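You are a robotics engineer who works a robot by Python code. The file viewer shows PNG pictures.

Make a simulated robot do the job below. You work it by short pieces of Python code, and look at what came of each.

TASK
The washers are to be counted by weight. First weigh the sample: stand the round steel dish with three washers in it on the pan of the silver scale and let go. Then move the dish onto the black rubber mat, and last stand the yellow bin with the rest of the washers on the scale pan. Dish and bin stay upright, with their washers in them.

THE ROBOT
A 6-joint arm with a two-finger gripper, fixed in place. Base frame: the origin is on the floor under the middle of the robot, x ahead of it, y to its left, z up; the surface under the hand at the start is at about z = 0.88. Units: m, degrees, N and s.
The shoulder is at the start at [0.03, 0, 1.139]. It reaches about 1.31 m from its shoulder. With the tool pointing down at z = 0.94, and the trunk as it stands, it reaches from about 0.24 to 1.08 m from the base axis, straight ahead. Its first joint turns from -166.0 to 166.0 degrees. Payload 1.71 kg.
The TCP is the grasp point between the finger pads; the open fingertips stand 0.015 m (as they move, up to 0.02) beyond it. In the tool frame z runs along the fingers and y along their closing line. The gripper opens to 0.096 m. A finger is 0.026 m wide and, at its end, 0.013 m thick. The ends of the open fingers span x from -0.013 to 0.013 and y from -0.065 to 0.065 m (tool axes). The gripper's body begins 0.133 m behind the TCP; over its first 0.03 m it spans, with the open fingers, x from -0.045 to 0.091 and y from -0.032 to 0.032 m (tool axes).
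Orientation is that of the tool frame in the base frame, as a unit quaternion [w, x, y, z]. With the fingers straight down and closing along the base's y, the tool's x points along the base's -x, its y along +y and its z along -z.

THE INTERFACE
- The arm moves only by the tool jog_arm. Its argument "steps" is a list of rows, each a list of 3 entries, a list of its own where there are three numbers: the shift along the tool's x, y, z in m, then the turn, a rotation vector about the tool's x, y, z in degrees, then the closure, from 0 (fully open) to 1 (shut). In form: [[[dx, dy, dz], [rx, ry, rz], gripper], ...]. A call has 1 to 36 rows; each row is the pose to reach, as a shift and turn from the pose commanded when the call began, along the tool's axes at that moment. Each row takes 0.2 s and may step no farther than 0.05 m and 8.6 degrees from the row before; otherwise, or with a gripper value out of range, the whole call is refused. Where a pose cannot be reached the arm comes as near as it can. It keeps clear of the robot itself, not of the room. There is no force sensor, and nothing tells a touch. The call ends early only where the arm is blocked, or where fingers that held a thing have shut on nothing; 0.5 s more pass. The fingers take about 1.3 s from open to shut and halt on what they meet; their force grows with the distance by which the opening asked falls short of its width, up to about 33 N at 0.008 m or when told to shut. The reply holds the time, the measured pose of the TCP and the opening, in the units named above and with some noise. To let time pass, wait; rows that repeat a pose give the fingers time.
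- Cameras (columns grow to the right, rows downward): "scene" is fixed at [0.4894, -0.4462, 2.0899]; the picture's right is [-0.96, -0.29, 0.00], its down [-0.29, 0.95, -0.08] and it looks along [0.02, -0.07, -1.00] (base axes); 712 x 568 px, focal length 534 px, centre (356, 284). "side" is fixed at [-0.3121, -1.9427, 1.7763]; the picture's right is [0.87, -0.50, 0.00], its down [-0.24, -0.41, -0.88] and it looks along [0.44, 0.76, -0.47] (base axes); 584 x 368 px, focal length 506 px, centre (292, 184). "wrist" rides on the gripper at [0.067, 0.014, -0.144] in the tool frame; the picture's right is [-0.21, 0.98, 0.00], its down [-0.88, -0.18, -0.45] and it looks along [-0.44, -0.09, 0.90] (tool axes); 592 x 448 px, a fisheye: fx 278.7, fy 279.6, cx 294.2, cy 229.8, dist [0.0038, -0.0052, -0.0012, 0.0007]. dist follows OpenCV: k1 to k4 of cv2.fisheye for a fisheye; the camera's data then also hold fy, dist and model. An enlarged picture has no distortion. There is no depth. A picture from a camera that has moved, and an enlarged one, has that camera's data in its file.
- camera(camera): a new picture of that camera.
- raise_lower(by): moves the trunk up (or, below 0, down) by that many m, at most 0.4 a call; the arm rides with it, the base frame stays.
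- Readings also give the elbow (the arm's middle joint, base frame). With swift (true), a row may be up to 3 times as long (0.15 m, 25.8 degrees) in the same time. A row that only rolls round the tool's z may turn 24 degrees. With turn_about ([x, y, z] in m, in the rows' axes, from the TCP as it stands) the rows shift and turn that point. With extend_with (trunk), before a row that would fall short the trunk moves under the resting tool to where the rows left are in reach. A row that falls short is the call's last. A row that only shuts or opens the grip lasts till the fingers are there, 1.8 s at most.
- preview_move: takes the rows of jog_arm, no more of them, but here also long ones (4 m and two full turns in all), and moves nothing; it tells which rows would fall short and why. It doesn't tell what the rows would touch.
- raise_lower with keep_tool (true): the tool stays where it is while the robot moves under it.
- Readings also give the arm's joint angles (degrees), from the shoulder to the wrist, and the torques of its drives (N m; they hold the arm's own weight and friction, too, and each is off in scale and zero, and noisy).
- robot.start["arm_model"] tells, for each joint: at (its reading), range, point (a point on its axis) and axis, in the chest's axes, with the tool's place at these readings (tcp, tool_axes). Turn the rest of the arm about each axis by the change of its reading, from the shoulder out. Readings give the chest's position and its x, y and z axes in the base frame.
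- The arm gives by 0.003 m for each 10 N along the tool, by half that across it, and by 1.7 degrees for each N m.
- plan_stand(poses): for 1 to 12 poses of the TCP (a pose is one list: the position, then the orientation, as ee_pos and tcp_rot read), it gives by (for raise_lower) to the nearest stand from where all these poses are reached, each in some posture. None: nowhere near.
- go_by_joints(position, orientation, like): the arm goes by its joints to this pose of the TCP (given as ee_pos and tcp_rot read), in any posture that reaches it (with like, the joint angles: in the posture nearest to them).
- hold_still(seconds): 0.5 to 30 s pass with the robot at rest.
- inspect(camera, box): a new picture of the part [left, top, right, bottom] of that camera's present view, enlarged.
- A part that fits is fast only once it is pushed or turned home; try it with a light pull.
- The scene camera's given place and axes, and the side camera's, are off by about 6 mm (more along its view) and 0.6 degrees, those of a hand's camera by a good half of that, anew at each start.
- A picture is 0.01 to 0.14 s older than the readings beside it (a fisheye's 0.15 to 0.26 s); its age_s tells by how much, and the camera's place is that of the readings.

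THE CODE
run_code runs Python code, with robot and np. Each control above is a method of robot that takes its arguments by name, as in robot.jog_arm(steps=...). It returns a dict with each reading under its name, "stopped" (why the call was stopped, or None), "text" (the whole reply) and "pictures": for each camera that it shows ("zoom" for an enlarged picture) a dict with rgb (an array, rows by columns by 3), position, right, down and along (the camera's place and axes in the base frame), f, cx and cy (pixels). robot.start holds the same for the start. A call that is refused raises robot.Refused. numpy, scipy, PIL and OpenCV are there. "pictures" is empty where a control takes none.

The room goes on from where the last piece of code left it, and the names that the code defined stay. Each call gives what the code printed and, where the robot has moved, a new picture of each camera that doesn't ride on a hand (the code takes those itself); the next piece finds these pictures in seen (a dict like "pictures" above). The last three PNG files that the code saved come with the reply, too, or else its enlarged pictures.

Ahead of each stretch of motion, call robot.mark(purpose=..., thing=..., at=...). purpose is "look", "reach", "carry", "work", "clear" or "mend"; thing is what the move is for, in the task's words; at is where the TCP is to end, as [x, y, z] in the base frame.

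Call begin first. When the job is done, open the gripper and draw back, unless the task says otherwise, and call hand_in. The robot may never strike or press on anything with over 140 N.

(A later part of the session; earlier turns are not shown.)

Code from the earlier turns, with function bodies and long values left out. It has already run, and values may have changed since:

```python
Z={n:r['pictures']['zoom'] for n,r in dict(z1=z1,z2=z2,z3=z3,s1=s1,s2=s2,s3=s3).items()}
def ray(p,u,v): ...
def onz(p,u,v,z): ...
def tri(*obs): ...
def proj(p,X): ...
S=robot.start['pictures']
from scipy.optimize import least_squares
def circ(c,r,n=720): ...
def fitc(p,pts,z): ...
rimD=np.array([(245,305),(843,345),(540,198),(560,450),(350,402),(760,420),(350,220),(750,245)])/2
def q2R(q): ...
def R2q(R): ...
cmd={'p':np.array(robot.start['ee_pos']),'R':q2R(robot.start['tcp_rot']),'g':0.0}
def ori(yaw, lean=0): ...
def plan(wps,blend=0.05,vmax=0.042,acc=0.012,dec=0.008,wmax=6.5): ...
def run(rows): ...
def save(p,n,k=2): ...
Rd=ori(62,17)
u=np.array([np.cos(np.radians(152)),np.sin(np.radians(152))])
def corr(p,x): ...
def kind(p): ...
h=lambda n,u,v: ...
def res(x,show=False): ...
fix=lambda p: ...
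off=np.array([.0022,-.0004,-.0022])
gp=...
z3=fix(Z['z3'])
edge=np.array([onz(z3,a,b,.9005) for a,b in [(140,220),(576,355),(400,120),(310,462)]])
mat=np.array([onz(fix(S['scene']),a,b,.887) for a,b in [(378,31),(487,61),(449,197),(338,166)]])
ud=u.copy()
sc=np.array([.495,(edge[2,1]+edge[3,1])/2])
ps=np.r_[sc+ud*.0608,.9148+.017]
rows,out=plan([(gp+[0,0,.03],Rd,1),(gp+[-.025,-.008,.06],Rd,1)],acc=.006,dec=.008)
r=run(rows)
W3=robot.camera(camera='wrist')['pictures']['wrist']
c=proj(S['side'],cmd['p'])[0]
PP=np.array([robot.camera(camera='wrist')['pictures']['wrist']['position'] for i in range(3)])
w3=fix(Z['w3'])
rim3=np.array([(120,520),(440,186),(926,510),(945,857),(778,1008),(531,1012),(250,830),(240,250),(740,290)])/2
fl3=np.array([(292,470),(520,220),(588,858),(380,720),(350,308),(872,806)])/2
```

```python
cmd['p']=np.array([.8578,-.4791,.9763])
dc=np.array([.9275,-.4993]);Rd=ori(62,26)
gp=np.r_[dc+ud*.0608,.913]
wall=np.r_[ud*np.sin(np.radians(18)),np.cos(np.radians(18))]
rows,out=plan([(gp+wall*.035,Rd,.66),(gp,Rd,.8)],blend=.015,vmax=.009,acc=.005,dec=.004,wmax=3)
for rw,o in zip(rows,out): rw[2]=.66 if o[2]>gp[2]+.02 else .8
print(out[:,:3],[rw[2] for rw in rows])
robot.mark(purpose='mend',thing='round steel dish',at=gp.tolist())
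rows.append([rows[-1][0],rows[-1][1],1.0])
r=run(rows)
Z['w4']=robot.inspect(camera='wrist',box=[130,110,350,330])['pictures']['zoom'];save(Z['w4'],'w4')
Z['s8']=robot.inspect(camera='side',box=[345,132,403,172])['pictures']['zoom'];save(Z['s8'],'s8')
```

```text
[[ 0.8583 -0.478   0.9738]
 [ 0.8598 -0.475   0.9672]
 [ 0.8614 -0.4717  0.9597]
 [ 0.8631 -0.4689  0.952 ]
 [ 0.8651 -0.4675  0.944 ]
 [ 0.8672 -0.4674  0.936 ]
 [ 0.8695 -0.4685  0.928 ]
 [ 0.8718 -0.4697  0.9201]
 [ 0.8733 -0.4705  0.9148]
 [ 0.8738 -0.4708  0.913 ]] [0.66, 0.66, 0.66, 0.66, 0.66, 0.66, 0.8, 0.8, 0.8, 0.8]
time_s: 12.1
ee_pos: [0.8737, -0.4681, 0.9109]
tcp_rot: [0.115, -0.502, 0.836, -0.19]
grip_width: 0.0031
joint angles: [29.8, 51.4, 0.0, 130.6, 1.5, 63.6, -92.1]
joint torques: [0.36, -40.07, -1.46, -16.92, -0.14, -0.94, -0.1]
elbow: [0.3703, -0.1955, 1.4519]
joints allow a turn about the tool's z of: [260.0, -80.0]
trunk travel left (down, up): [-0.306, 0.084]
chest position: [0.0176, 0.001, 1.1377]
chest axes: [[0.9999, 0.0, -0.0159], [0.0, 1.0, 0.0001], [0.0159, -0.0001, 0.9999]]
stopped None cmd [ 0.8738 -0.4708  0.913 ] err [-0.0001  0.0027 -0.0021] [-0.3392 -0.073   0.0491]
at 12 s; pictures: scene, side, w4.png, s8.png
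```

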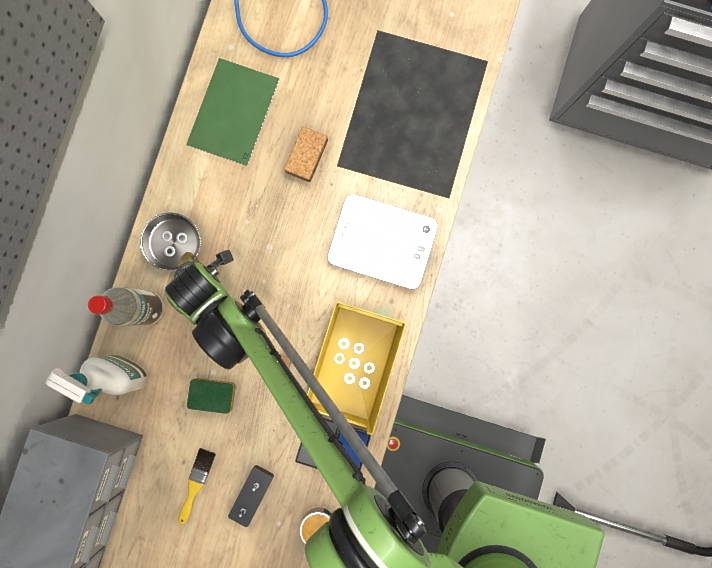

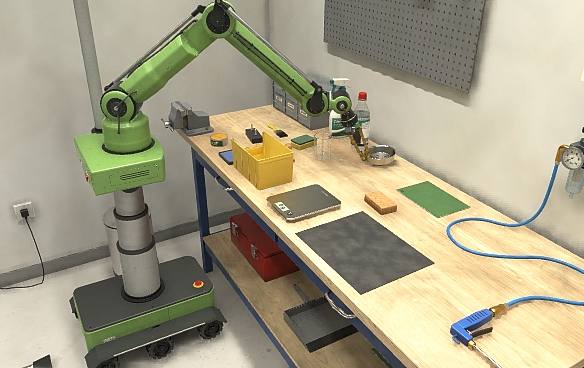

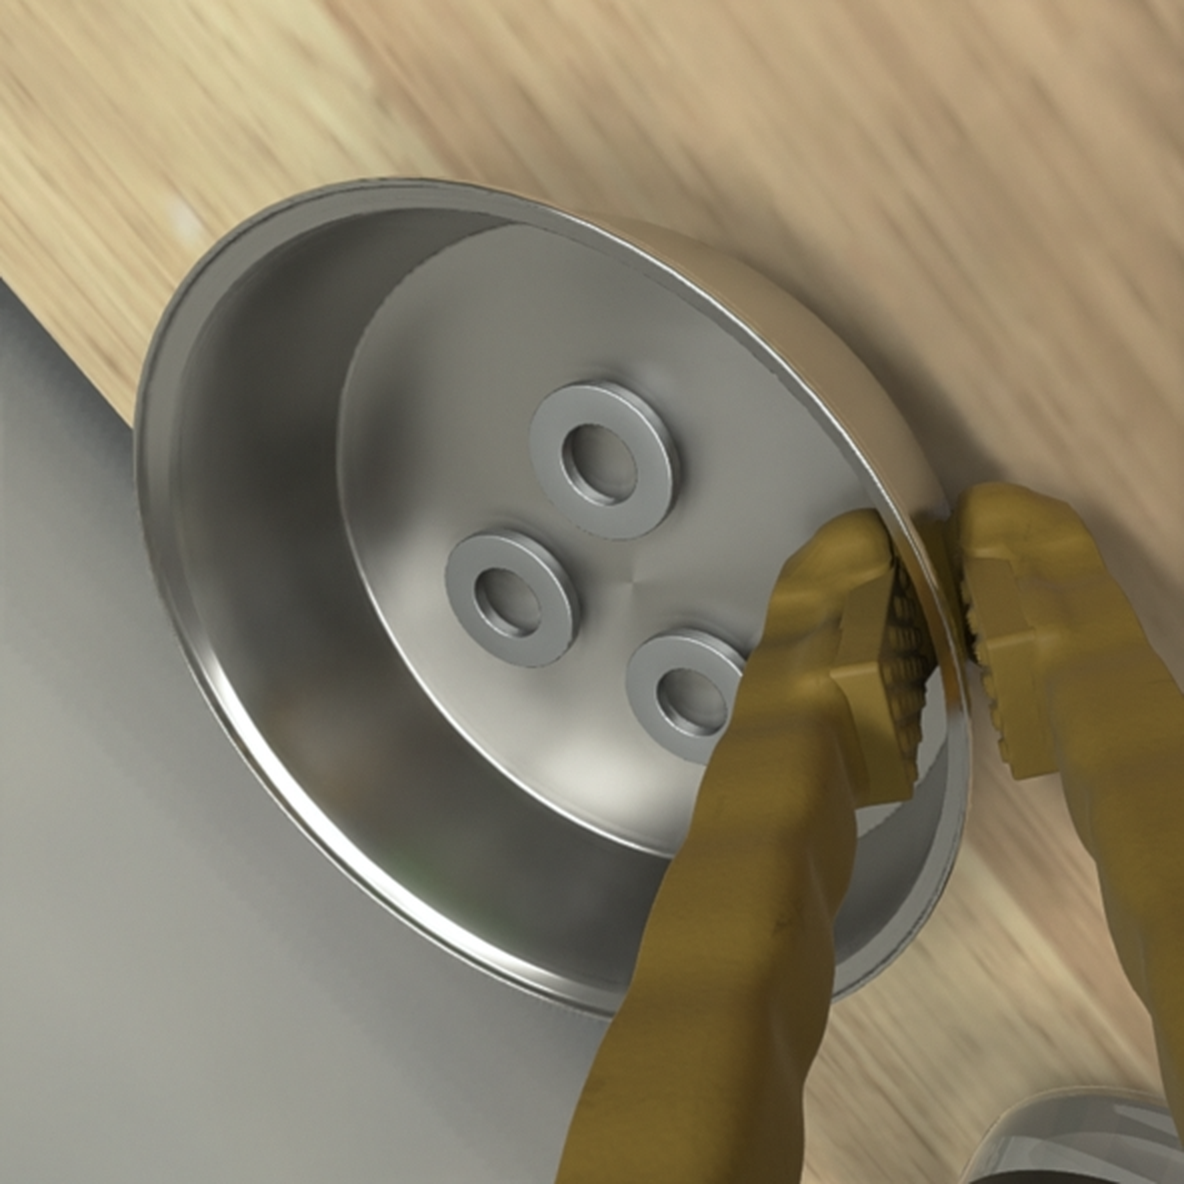

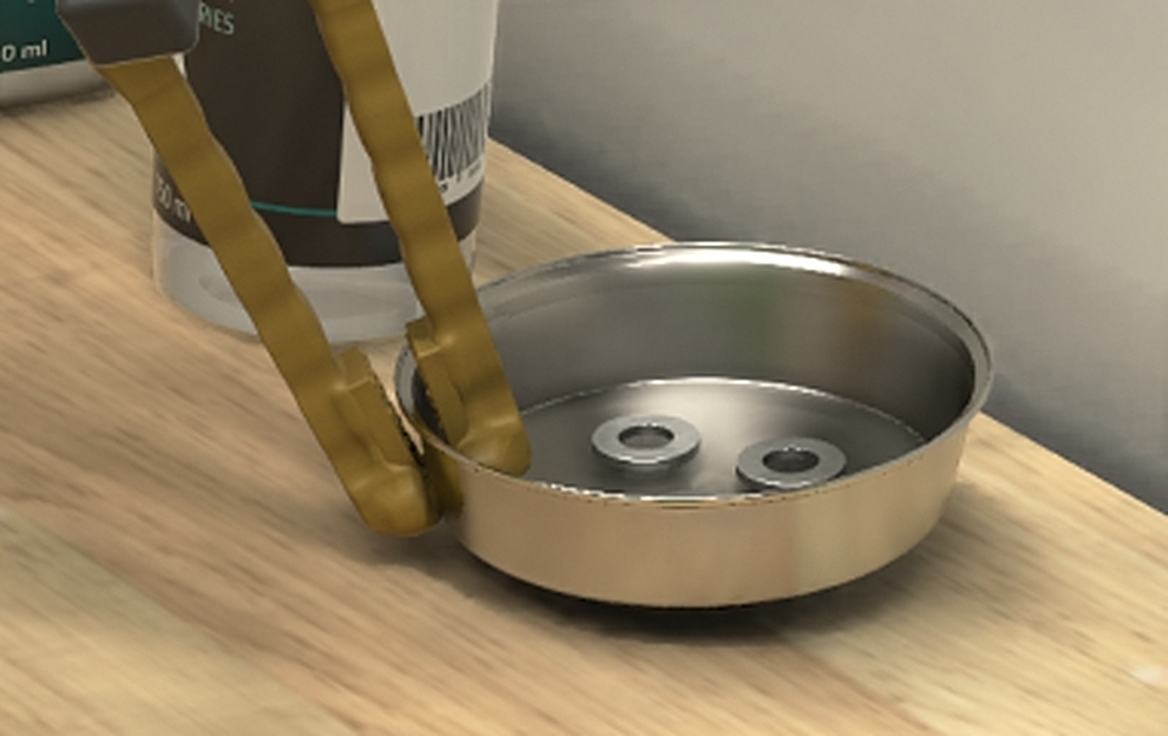

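```python
ps=np.r_[sc+ud*.0608,gp[2]+.017]
robot.mark(purpose='carry',thing='round steel dish',at=ps.tolist())
rows,out=plan([(gp+[-.003,0,.028],Rd,1)],vmax=.007,acc=.003,dec=.004)
r=run(rows)
Z['w5']=robot.inspect(camera='wrist',box=[130,110,350,330])['pictures']['zoom'];save(Z['w5'],'w5')
Z['s9']=robot.inspect(camera='side',box=[345,132,403,172])['pictures']['zoom'];save(Z['s9'],'s9')
```

```text
time_s: 13.8
ee_pos: [0.8705, -0.4693, 0.9389]
tcp_rot: [0.116, -0.502, 0.835, -0.193]
grip_width: 0.0026
joint angles: [29.9, 48.9, 0.0, 128.7, 1.5, 63.3, -92.2]
joint torques: [0.09, -40.71, -1.56, -17.24, -0.26, -1.07, -0.13]
elbow: [0.3518, -0.1871, 1.4681]
joints allow a turn about the tool's z of: [260.0, -80.0]
trunk travel left (down, up): [-0.306, 0.084]
chest position: [0.0176, 0.001, 1.1377]
chest axes: [[0.9999, 0.0, -0.0159], [0.0, 1.0, 0.0001], [0.0159, -0.0001, 0.9999]]
stopped None cmd [ 0.8708 -0.4708  0.941 ] err [-0.0003  0.0015 -0.0021] [ 0.0275 -0.0095 -0.0262]
at 14 s; pictures: scene, side, w5.png, s9.png
```

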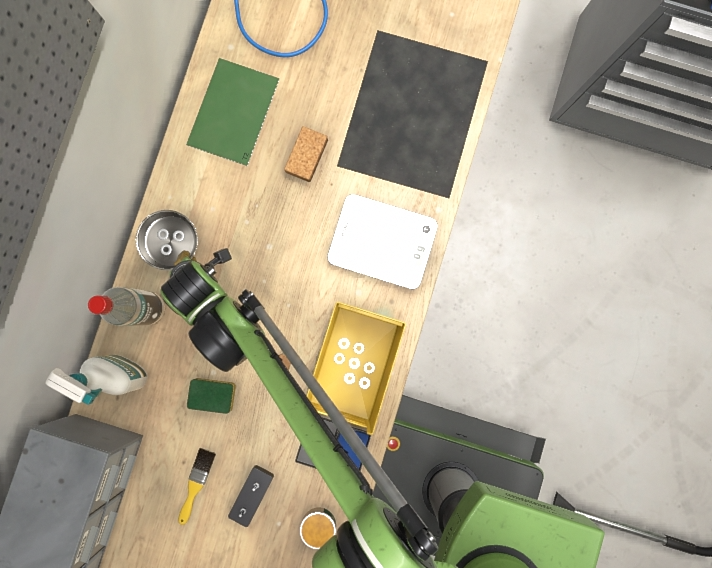

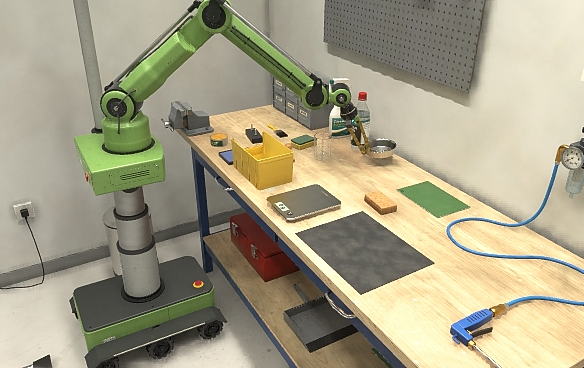

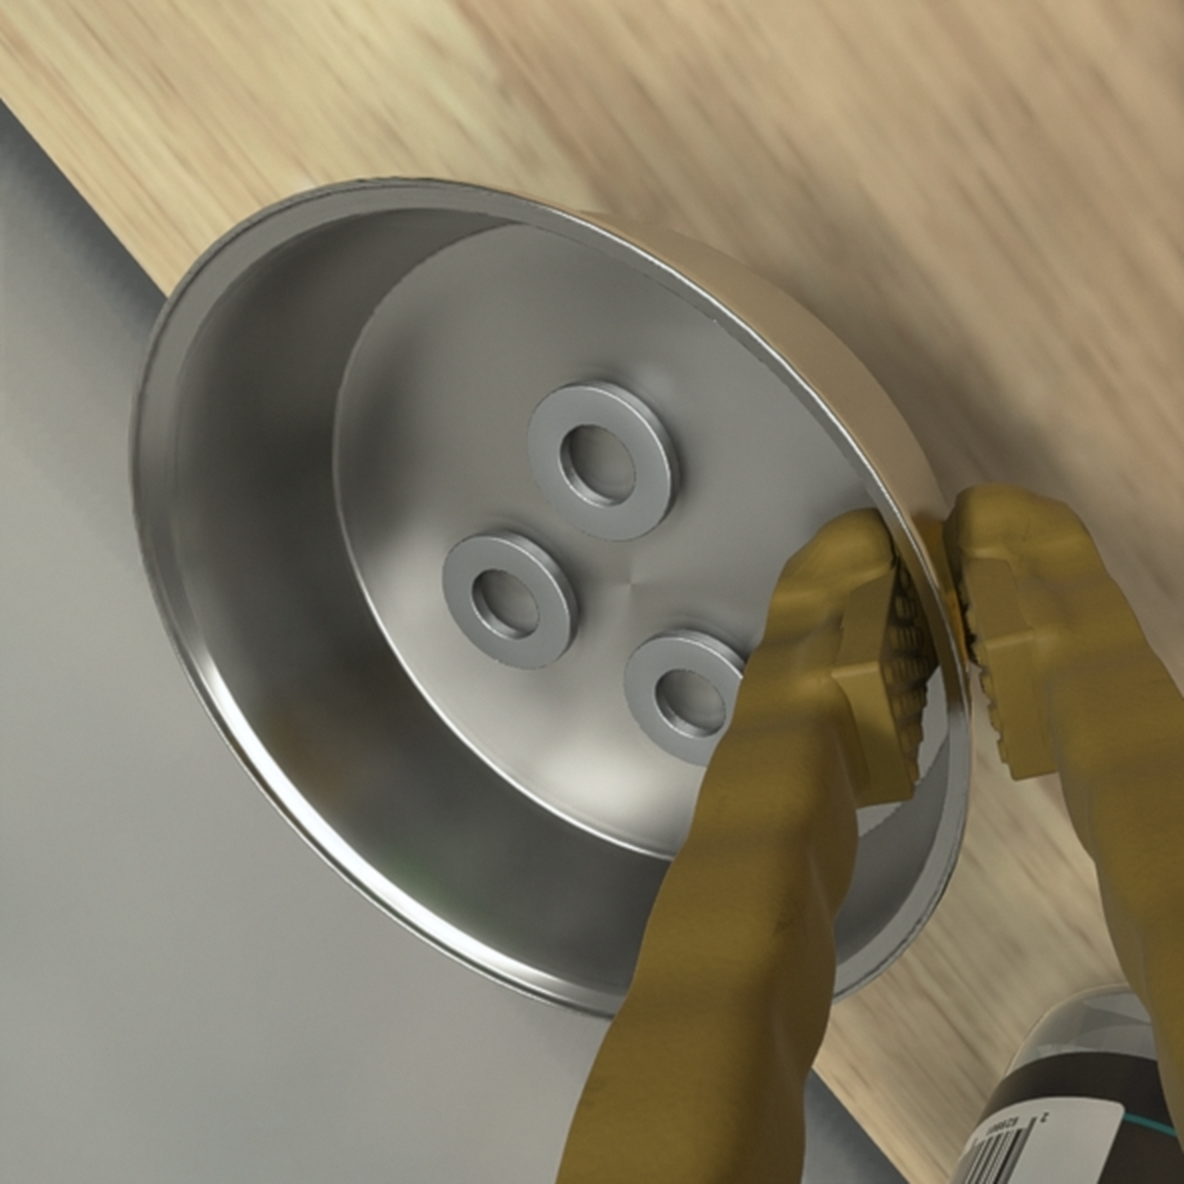

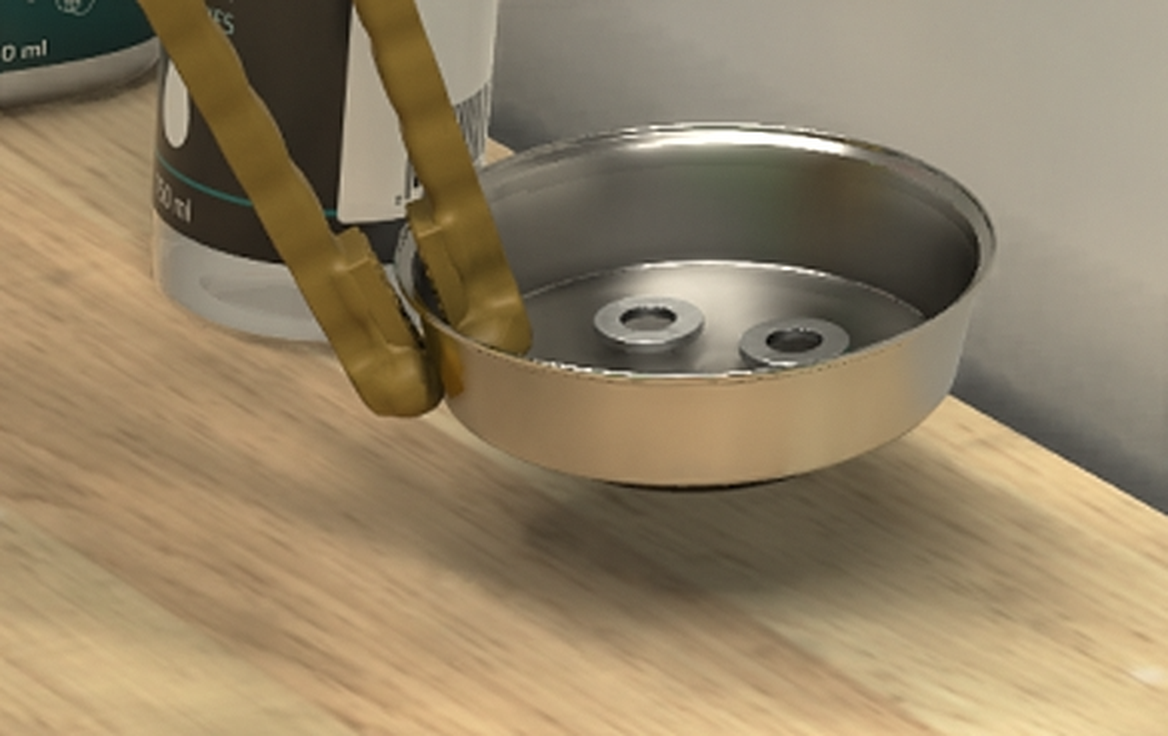

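```python
def dishfit(p,rim,fl,c0):
    def f(x):
        n=np.array([x[3],x[4],1]);n/=np.linalg.norm(n);o_=[]
        for pts,hh,rad in[(rim,.0284,.0647),(fl,0,.0543)]:
            c=x[:3]+n*hh
            for a,b in pts:
                o,d=ray(p,a,b);X=o+d*((c-o)@n)/(d@n);o_.append(np.linalg.norm(X-c)-rad)
        return o_
    s=least_squares(f,[*c0,0,0]);n=np.r_[s.x[3:],1];return s.x[:3],n/np.linalg.norm(n),np.abs(s.fun).max()
rim5=np.array([(128,460),(400,177),(972,750),(834,1003),(611,1019),(300,845),(200,255),(760,333),(920,560),(940,905)])/2
fl5=np.array([(332,450),(520,224),(668,860),(430,702),(380,300),(900,808)])/2
c,n,e=dishfit(fix(Z['w5']),rim5,fl5,[.92,-.5,.925]);print(c,n,e,np.degrees(np.arcsin(n[:2]@ud)))
Rm=q2R(r['tcp_rot']);pm=Z['w5']['position']-Rm.apply([.067,.014,-.144]);print(pm)
c_t=Rm.inv().apply(c-pm);n_t=Rm.inv().apply(n)
lean=26-np.degrees(np.arcsin(n[:2]@ud));print('level lean',lean)
Rp=ori(62,float(np.clip(lean,22,25)));print(Rp.apply(n_t),Rp.apply(c_t))
ps=np.r_[sc,.9005+.0126]-Rp.apply(c_t)+[0,0,.002];print(ps)
assert np.linalg.norm(ps-[.441,-.612,.931])<.008
robot.mark(purpose='carry',thing='round steel dish',at=ps.tolist())
rows,out=plan([(cmd['p']+[-.06,-.025,.02],Rd,1),(ps+[.03,.008,.033],Rp,1),(ps+[0,0,.014],Rp,1)],blend=.04,vmax=.035,acc=.007,dec=.005)
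r=run(rows)
Z['w6']=robot.camera(camera='wrist')['pictures']['wrist'];save(Z['w6'],'w6')
Z['s10']=robot.inspect(camera='side',box=[255,160,355,223])['pictures']['zoom'];save(Z['s10'],'s10')
Z['z10']=robot.inspect(camera='scene',box=[315,180,450,300])['pictures']['zoom'];save(Z['z10'],'z10',1)
```

```text
[ 0.9238 -0.497   0.9255] [-0.1001  0.0513  0.9937] 0.0016013059797740231 6.458033035584526
[ 0.8699 -0.4683  0.9392]
level lean 19.541966964415472
[-0.0383  0.0184  0.9991] [ 0.0529 -0.0282 -0.0179]
[ 0.4421 -0.6126  0.933 ]
time_s: 17.8
ee_pos: [0.4428, -0.6103, 0.9461]
tcp_rot: [0.096, -0.505, 0.842, -0.164]
grip_width: 0.0026
joint angles: [61.2, 33.0, 0.0, 143.7, 13.0, 71.3, -125.3]
joint torques: [0.0, -30.85, -1.07, -13.22, 0.26, -0.6, -0.11]
elbow: [0.1617, -0.2381, 1.5565]
joints allow a turn about the tool's z of: [290.0, -40.0]
trunk travel left (down, up): [-0.306, 0.084]
chest position: [0.0175, 0.0009, 1.1377]
chest axes: [[0.9999, 0.0, -0.0158], [0.0, 1.0, 0.0002], [0.0158, -0.0002, 0.9999]]
stopped None cmd [ 0.4421 -0.6126  0.947 ] err [ 0.0007  0.0023 -0.0009] [-0.0933  0.2623  0.0415]
at 18 s; pictures: scene, side, w6.png, s10.png, z10.png
```

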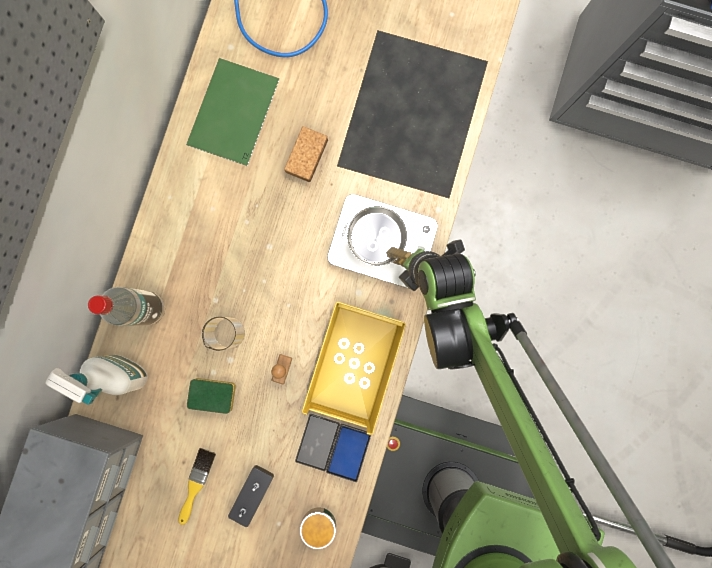

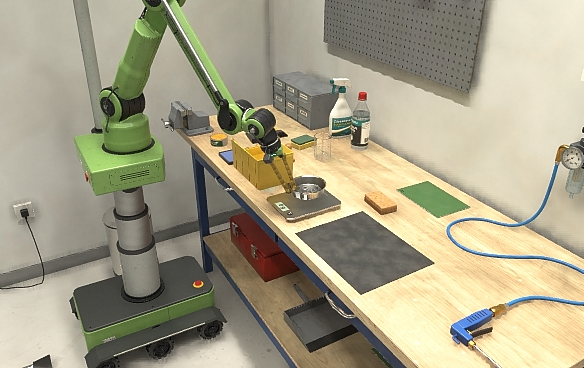

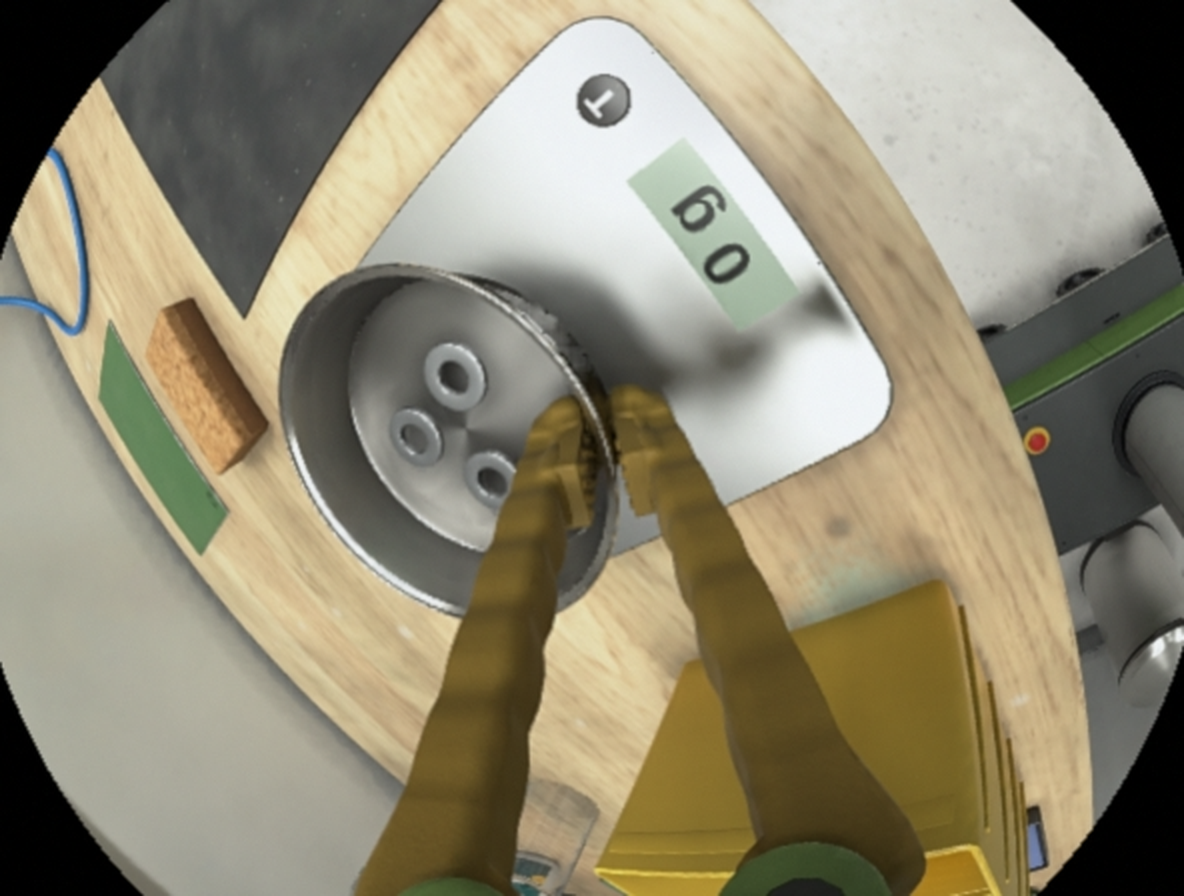

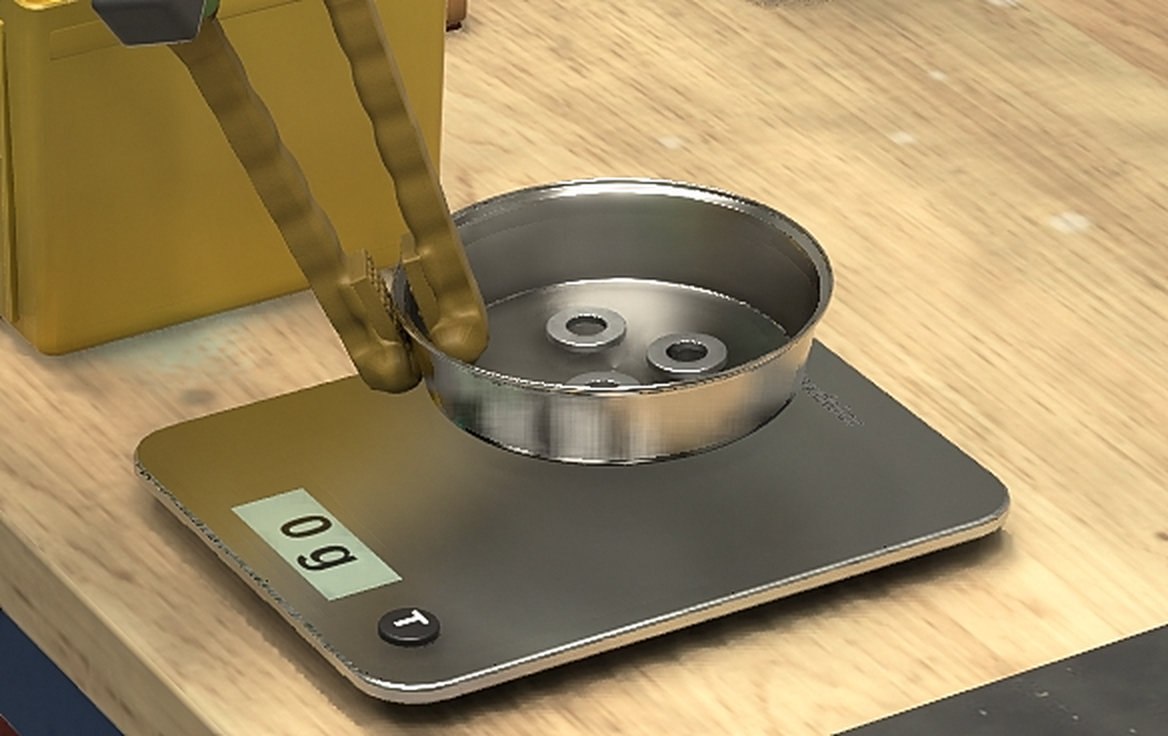

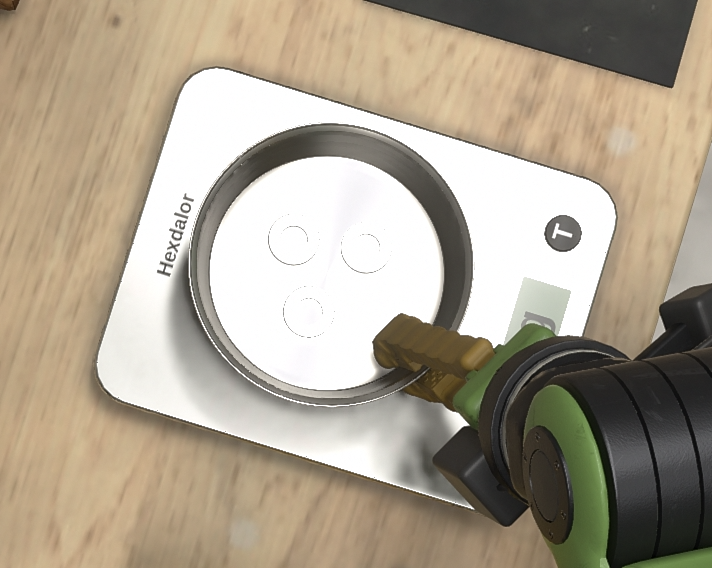

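```python
F=lambda n,a,b,k=2:(fix(Z[n]),(a-(k-1)/2)/k,(b-(k-1)/2)/k)
for w,s,t in [((627,182),(402,463),(524,278)),((685,137),(330,483),(571,291)),((798,292),(232,391),(536,409)),((741,331),(303,372),(488,395))]:
    print(tri(F('w6',*w),F('s3',*s),F('z3',*t,1)),onz(*F('w6',*w),.9005))
print(tri(F('z10',294,239,1),F('s10',687,351),F('w6',416,436)),tri(F('z10',307,312,1),F('s10',586,326),F('w6',492,480)))
print(tri(F('z10',294,239,1),F('s10',687,351)),tri(F('z10',307,312,1),F('s10',586,326)))
print('table',tri(F('z3',622,141,1),F('s3',456,677)),tri(F('z3',244,534,1),F('s3',407,216)),tri(F('z2',483,57,1),F('s3',198,280),F('w6',837,526)))
print('bin',tri(F('z2',294,61,1),F('s2',882,282),F('w6',598,868)),tri(F('z2',531,131,1),F('s2',506,376),F('w6',1000,846)))
```

```text
(array([ 0.4049, -0.6703,  0.8995]), [0.0022050596569950258, 0.001590593126342998, 0.000692773985892489]) [ 0.4024 -0.6697  0.9005]
(array([ 0.3816, -0.6704,  0.9   ]), [0.0024634570786992134, 0.001373044493856305, 0.0011356127351267499]) [ 0.3792 -0.6693  0.9005]
(array([ 0.3814, -0.6122,  0.9007]), [0.0018066451603274223, 0.0009888466718812395, 0.0009257390534080933]) [ 0.3796 -0.6122  0.9005]
(array([ 0.4047, -0.6116,  0.8998]), [0.0026482688419151882, 0.0016060450247430134, 0.00111808245909306]) [ 0.4018 -0.6113  0.9005]
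(array([ 0.5139, -0.6491,  0.9332]), [0.0009504535816561271, 0.00222697118291143, 0.0026825801006448383]) (array([ 0.4979, -0.619 ,  0.9319]), [0.0010239809563739157, 0.0017966339380336212, 0.0022831745799667363])
(array([ 0.5145, -0.6493,  0.9355]), [4.779011038412105e-05, 4.7790110384323794e-05]) (array([ 0.4986, -0.6188,  0.9337]), [0.0003384596471881278, 0.00033845964718828776])
table (array([ 0.3781, -0.7515,  0.8824]), [0.00032058010376656955, 0.00032058010376643874]) (array([ 0.4963, -0.5155,  0.8827]), [0.0003954173777677193, 0.0003954173777675874]) (array([ 0.4186, -0.5197,  0.8814]), [0.0009776580674803377, 0.0015684347492713451, 0.002241580136599589])
bin (array([ 0.5319, -0.475 ,  1.0031]), [0.0012340749046894721, 0.0029890616048648404, 0.003176278392184319]) (array([ 0.3826, -0.4784,  1.0051]), [0.004308204760735271, 0.0032897475318992724, 0.007349426180833285])
at 18 s; pictures: none, as the robot has not moved
```

```python
ps=cmd['p']+[0,0,-.0152]
robot.mark(purpose='carry',thing='round steel dish',at=ps.tolist())
rows,out=plan([(ps,Rp,1)],vmax=.006,acc=.004,dec=.003)
r=run(rows)
Z['w7']=robot.camera(camera='wrist')['pictures']['wrist'];save(Z['w7'],'w7')
Z['s11']=robot.inspect(camera='side',box=[255,160,355,223])['pictures']['zoom'];save(Z['s11'],'s11')
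```

```text
time_s: 19.3
ee_pos: [0.442, -0.6111, 0.9317]
tcp_rot: [0.096, -0.505, 0.842, -0.164]
grip_width: 0.0026
joint angles: [61.2, 34.6, 0.0, 145.2, 13.0, 71.3, -125.3]
joint torques: [0.35, -30.39, -1.14, -13.78, 0.14, -0.62, -0.1]
elbow: [0.1673, -0.2494, 1.5528]
joints allow a turn about the tool's z of: [290.0, -40.0]
trunk travel left (down, up): [-0.306, 0.084]
chest position: [0.0174, 0.0009, 1.1377]
chest axes: [[0.9999, 0.0, -0.0157], [0.0, 1.0, 0.0002], [0.0157, -0.0002, 0.9999]]
stopped None cmd [ 0.4421 -0.6126  0.9318] err [-0.0001  0.0015 -0.0001] [-0.0933  0.2623  0.0415]
at 19 s; pictures: scene, side, w7.png, s11.png
```

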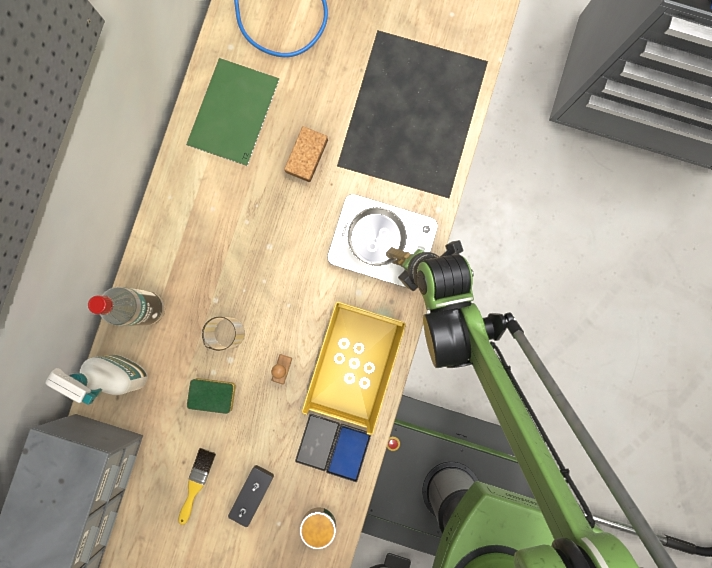

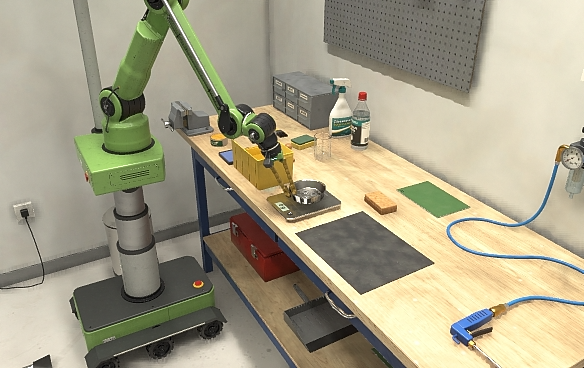

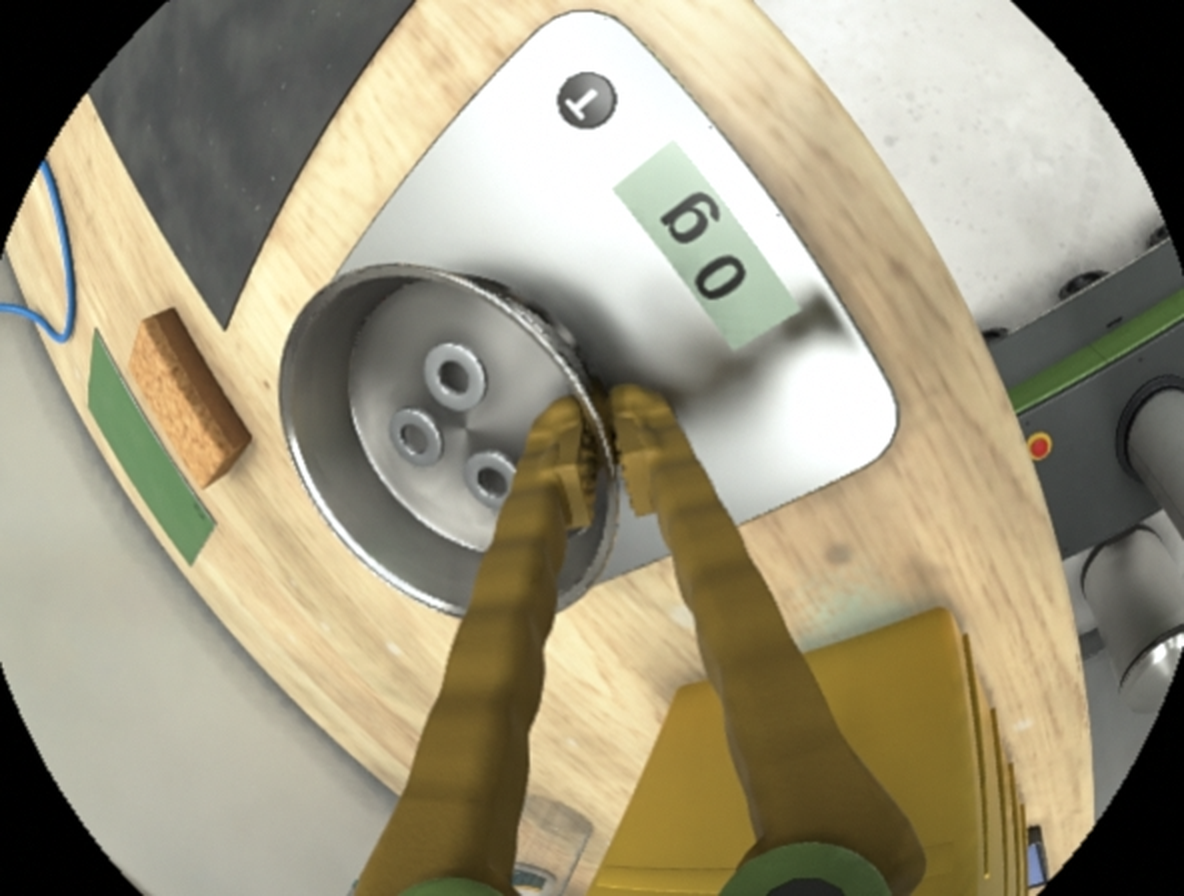

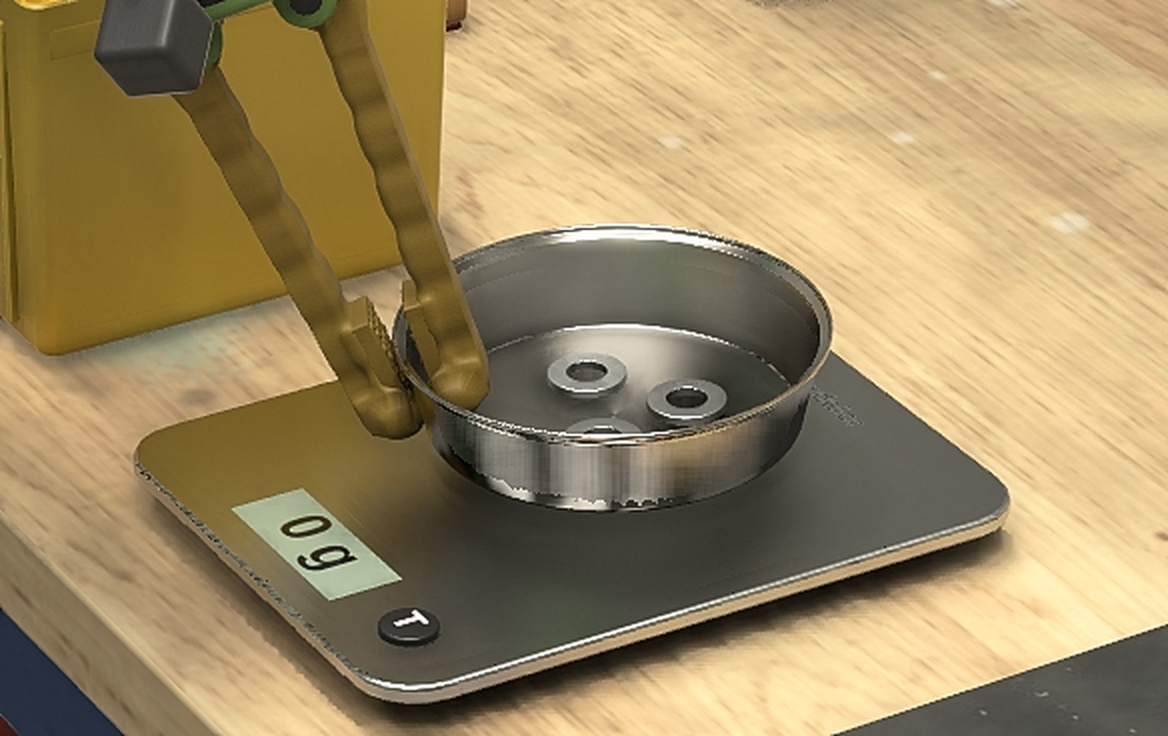

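```python
ps=cmd['p']+[0,0,-.003]
robot.mark(purpose='carry',thing='round steel dish',at=ps.tolist())
rows,out=plan([(ps,Rp,1)],vmax=.006,acc=.004,dec=.003)
r=run(rows)
Z['w8']=robot.camera(camera='wrist')['pictures']['wrist'];save(Z['w8'],'w8')
Z['s12']=robot.inspect(camera='side',box=[255,160,355,223])['pictures']['zoom'];save(Z['s12'],'s12')
```

```text
time_s: 19.9
ee_pos: [0.4427, -0.61, 0.9308]
tcp_rot: [0.096, -0.505, 0.842, -0.164]
grip_width: 0.0026
joint angles: [61.1, 34.7, 0.0, 145.5, 13.0, 71.2, -125.3]
joint torques: [0.58, -28.83, -1.36, -11.89, 0.2, -0.35, -0.17]
elbow: [0.1678, -0.2493, 1.5505]
joints allow a turn about the tool's z of: [290.0, -40.0]
trunk travel left (down, up): [-0.306, 0.084]
chest position: [0.0172, 0.0011, 1.1378]
chest axes: [[0.9999, 0.0, -0.0155], [0.0, 1.0, 0.0], [0.0155, 0.0, 0.9999]]
stopped None cmd [ 0.4421 -0.6126  0.9288] err [0.0006 0.0026 0.002 ] [-0.0933  0.2623  0.0415]
at 20 s; pictures: scene, side, w8.png, s12.png
```

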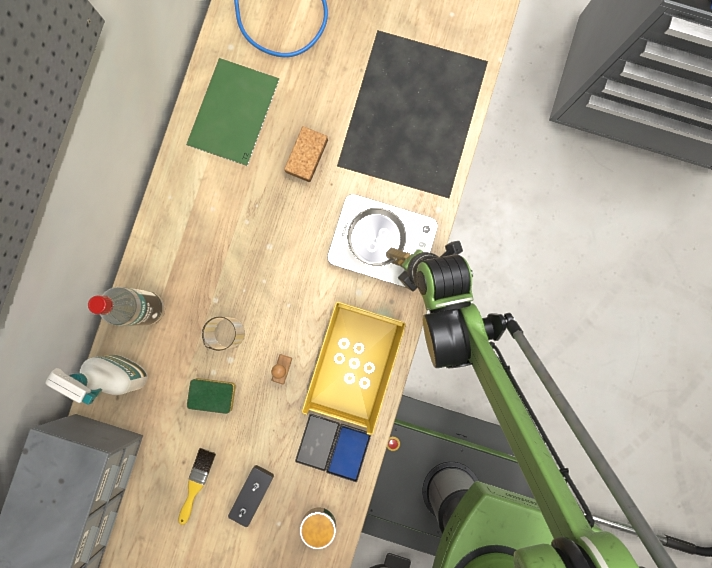

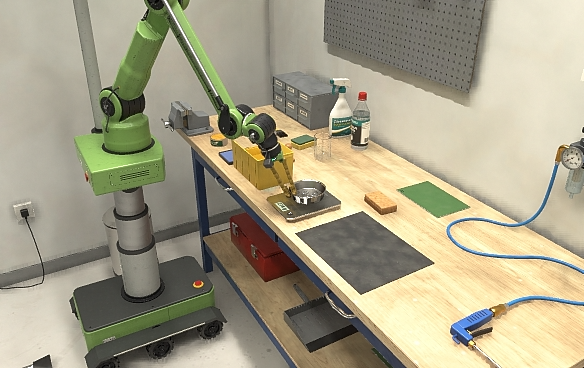

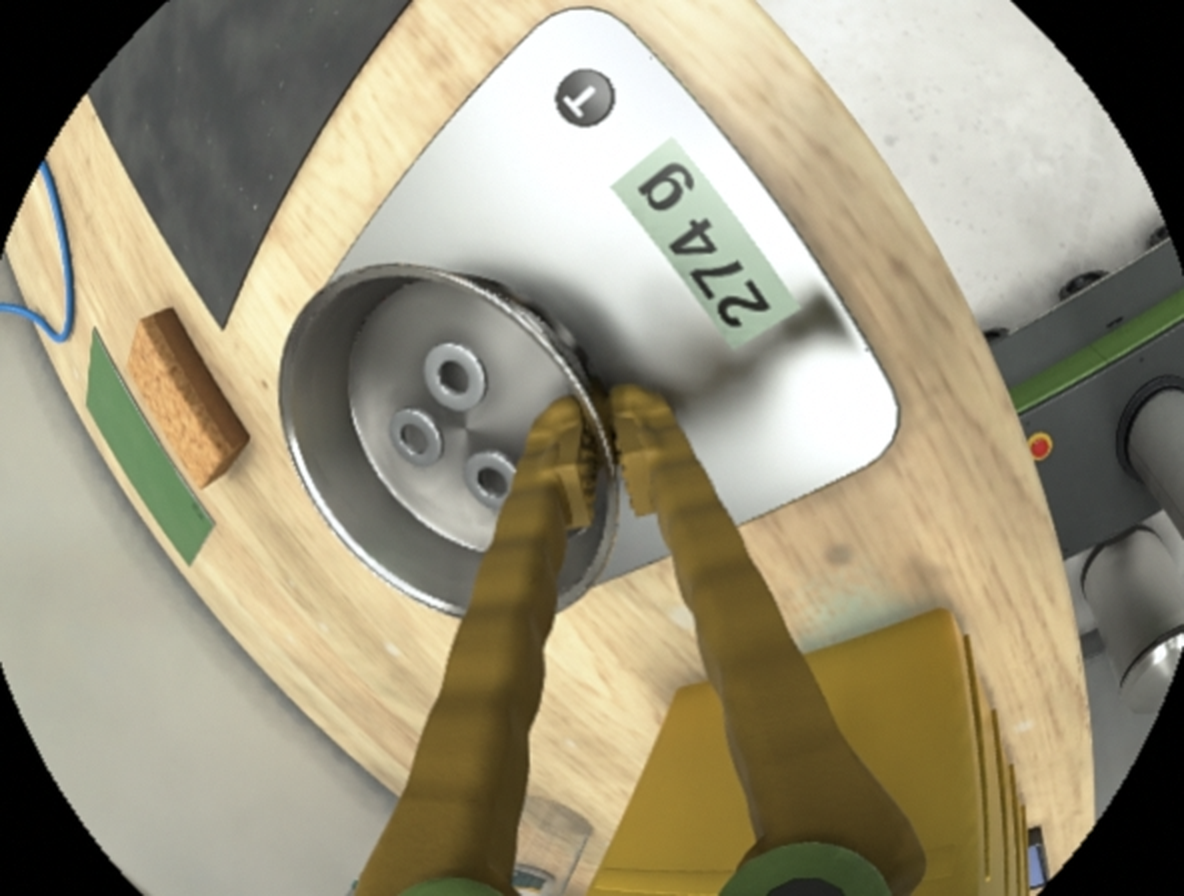

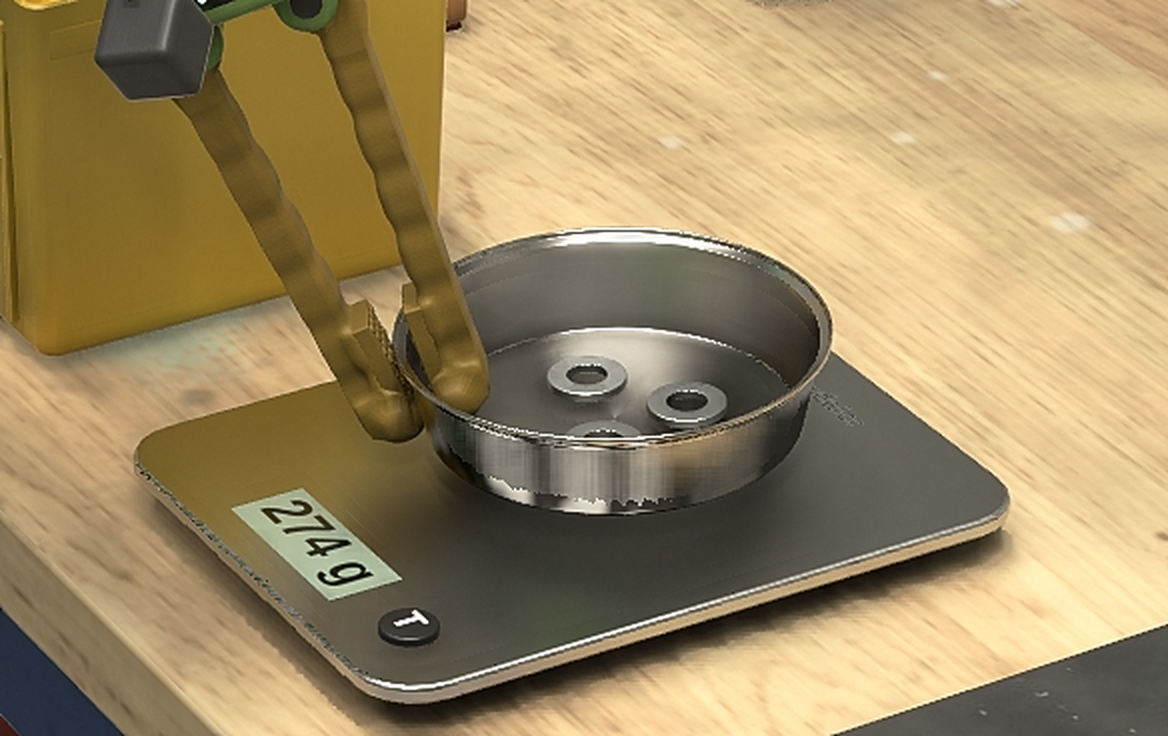

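```python
up=ps+wall*.042
robot.mark(purpose='clear',thing='round steel dish',at=up.tolist())
cmd['g']=.76
rows,out=plan([(up,Rp,.66)],vmax=.02,acc=.008,dec=.008)
r=run([[[0,0,0],[0,0,0],.76]]+rows)
a=robot.inspect(camera='side',box=[255,160,355,223])['pictures']['zoom'];save(a,'s13a',1)
r=robot.hold_still(seconds=1.5)
Z['w9']=robot.inspect(camera='wrist',box=[150,80,400,330])['pictures']['zoom'];save(Z['w9'],'w9')
Z['s13']=robot.inspect(camera='side',box=[255,160,355,223])['pictures']['zoom'];save(Z['s13'],'s13')
Z['z13']=robot.inspect(camera='scene',box=[315,180,450,300])['pictures']['zoom'];print(r['text'])
```

```text
time_s: 22.6
ee_pos: [0.4312, -0.605, 0.9691]
tcp_rot: [0.1, -0.505, 0.841, -0.166]
grip_width: 0.0327
joint angles: [62.0, 30.2, 0.0, 142.0, 13.6, 71.3, -126.1]
joint torques: [0.82, -28.56, -1.17, -12.69, 0.1, -0.13, -0.2]
elbow: [0.1456, -0.2193, 1.5718]
joints allow a turn about the tool's z of: [290.0, -40.0]
trunk travel left (down, up): [-0.306, 0.084]
chest position: [0.0173, 0.0009, 1.1377]
chest axes: [[0.9999, 0.0, -0.0156], [0.0, 1.0, 0.0001], [0.0156, -0.0001, 0.9999]]
stopped None cmd [ 0.4306 -0.6065  0.9688] err [0.0006 0.0015 0.0003] [ 0.3501 -0.0187  0.036 ]
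time_s: 24.1
ee_pos: [0.4311, -0.6049, 0.9691]
tcp_rot: [0.1, -0.505, 0.841, -0.166]
grip_width: 0.0327
joint angles: [62.0, 30.2, 0.0, 142.0, 13.6, 71.3, -126.1]
joint torques: [0.56, -29.04, -1.52, -13.14, 0.02, -0.21, -0.11]
elbow: [0.1456, -0.2193, 1.5718]
trunk travel left (down, up): [-0.306, 0.084]
chest position: [0.0173, 0.001, 1.1377]
chest axes: [[0.9999, 0.0, -0.0156], [0.0, 1.0, 0.0001], [0.0156, -0.0001, 0.9999]]
at 24 s; pictures: scene, side, s13a.png, w9.png, s13.png
```

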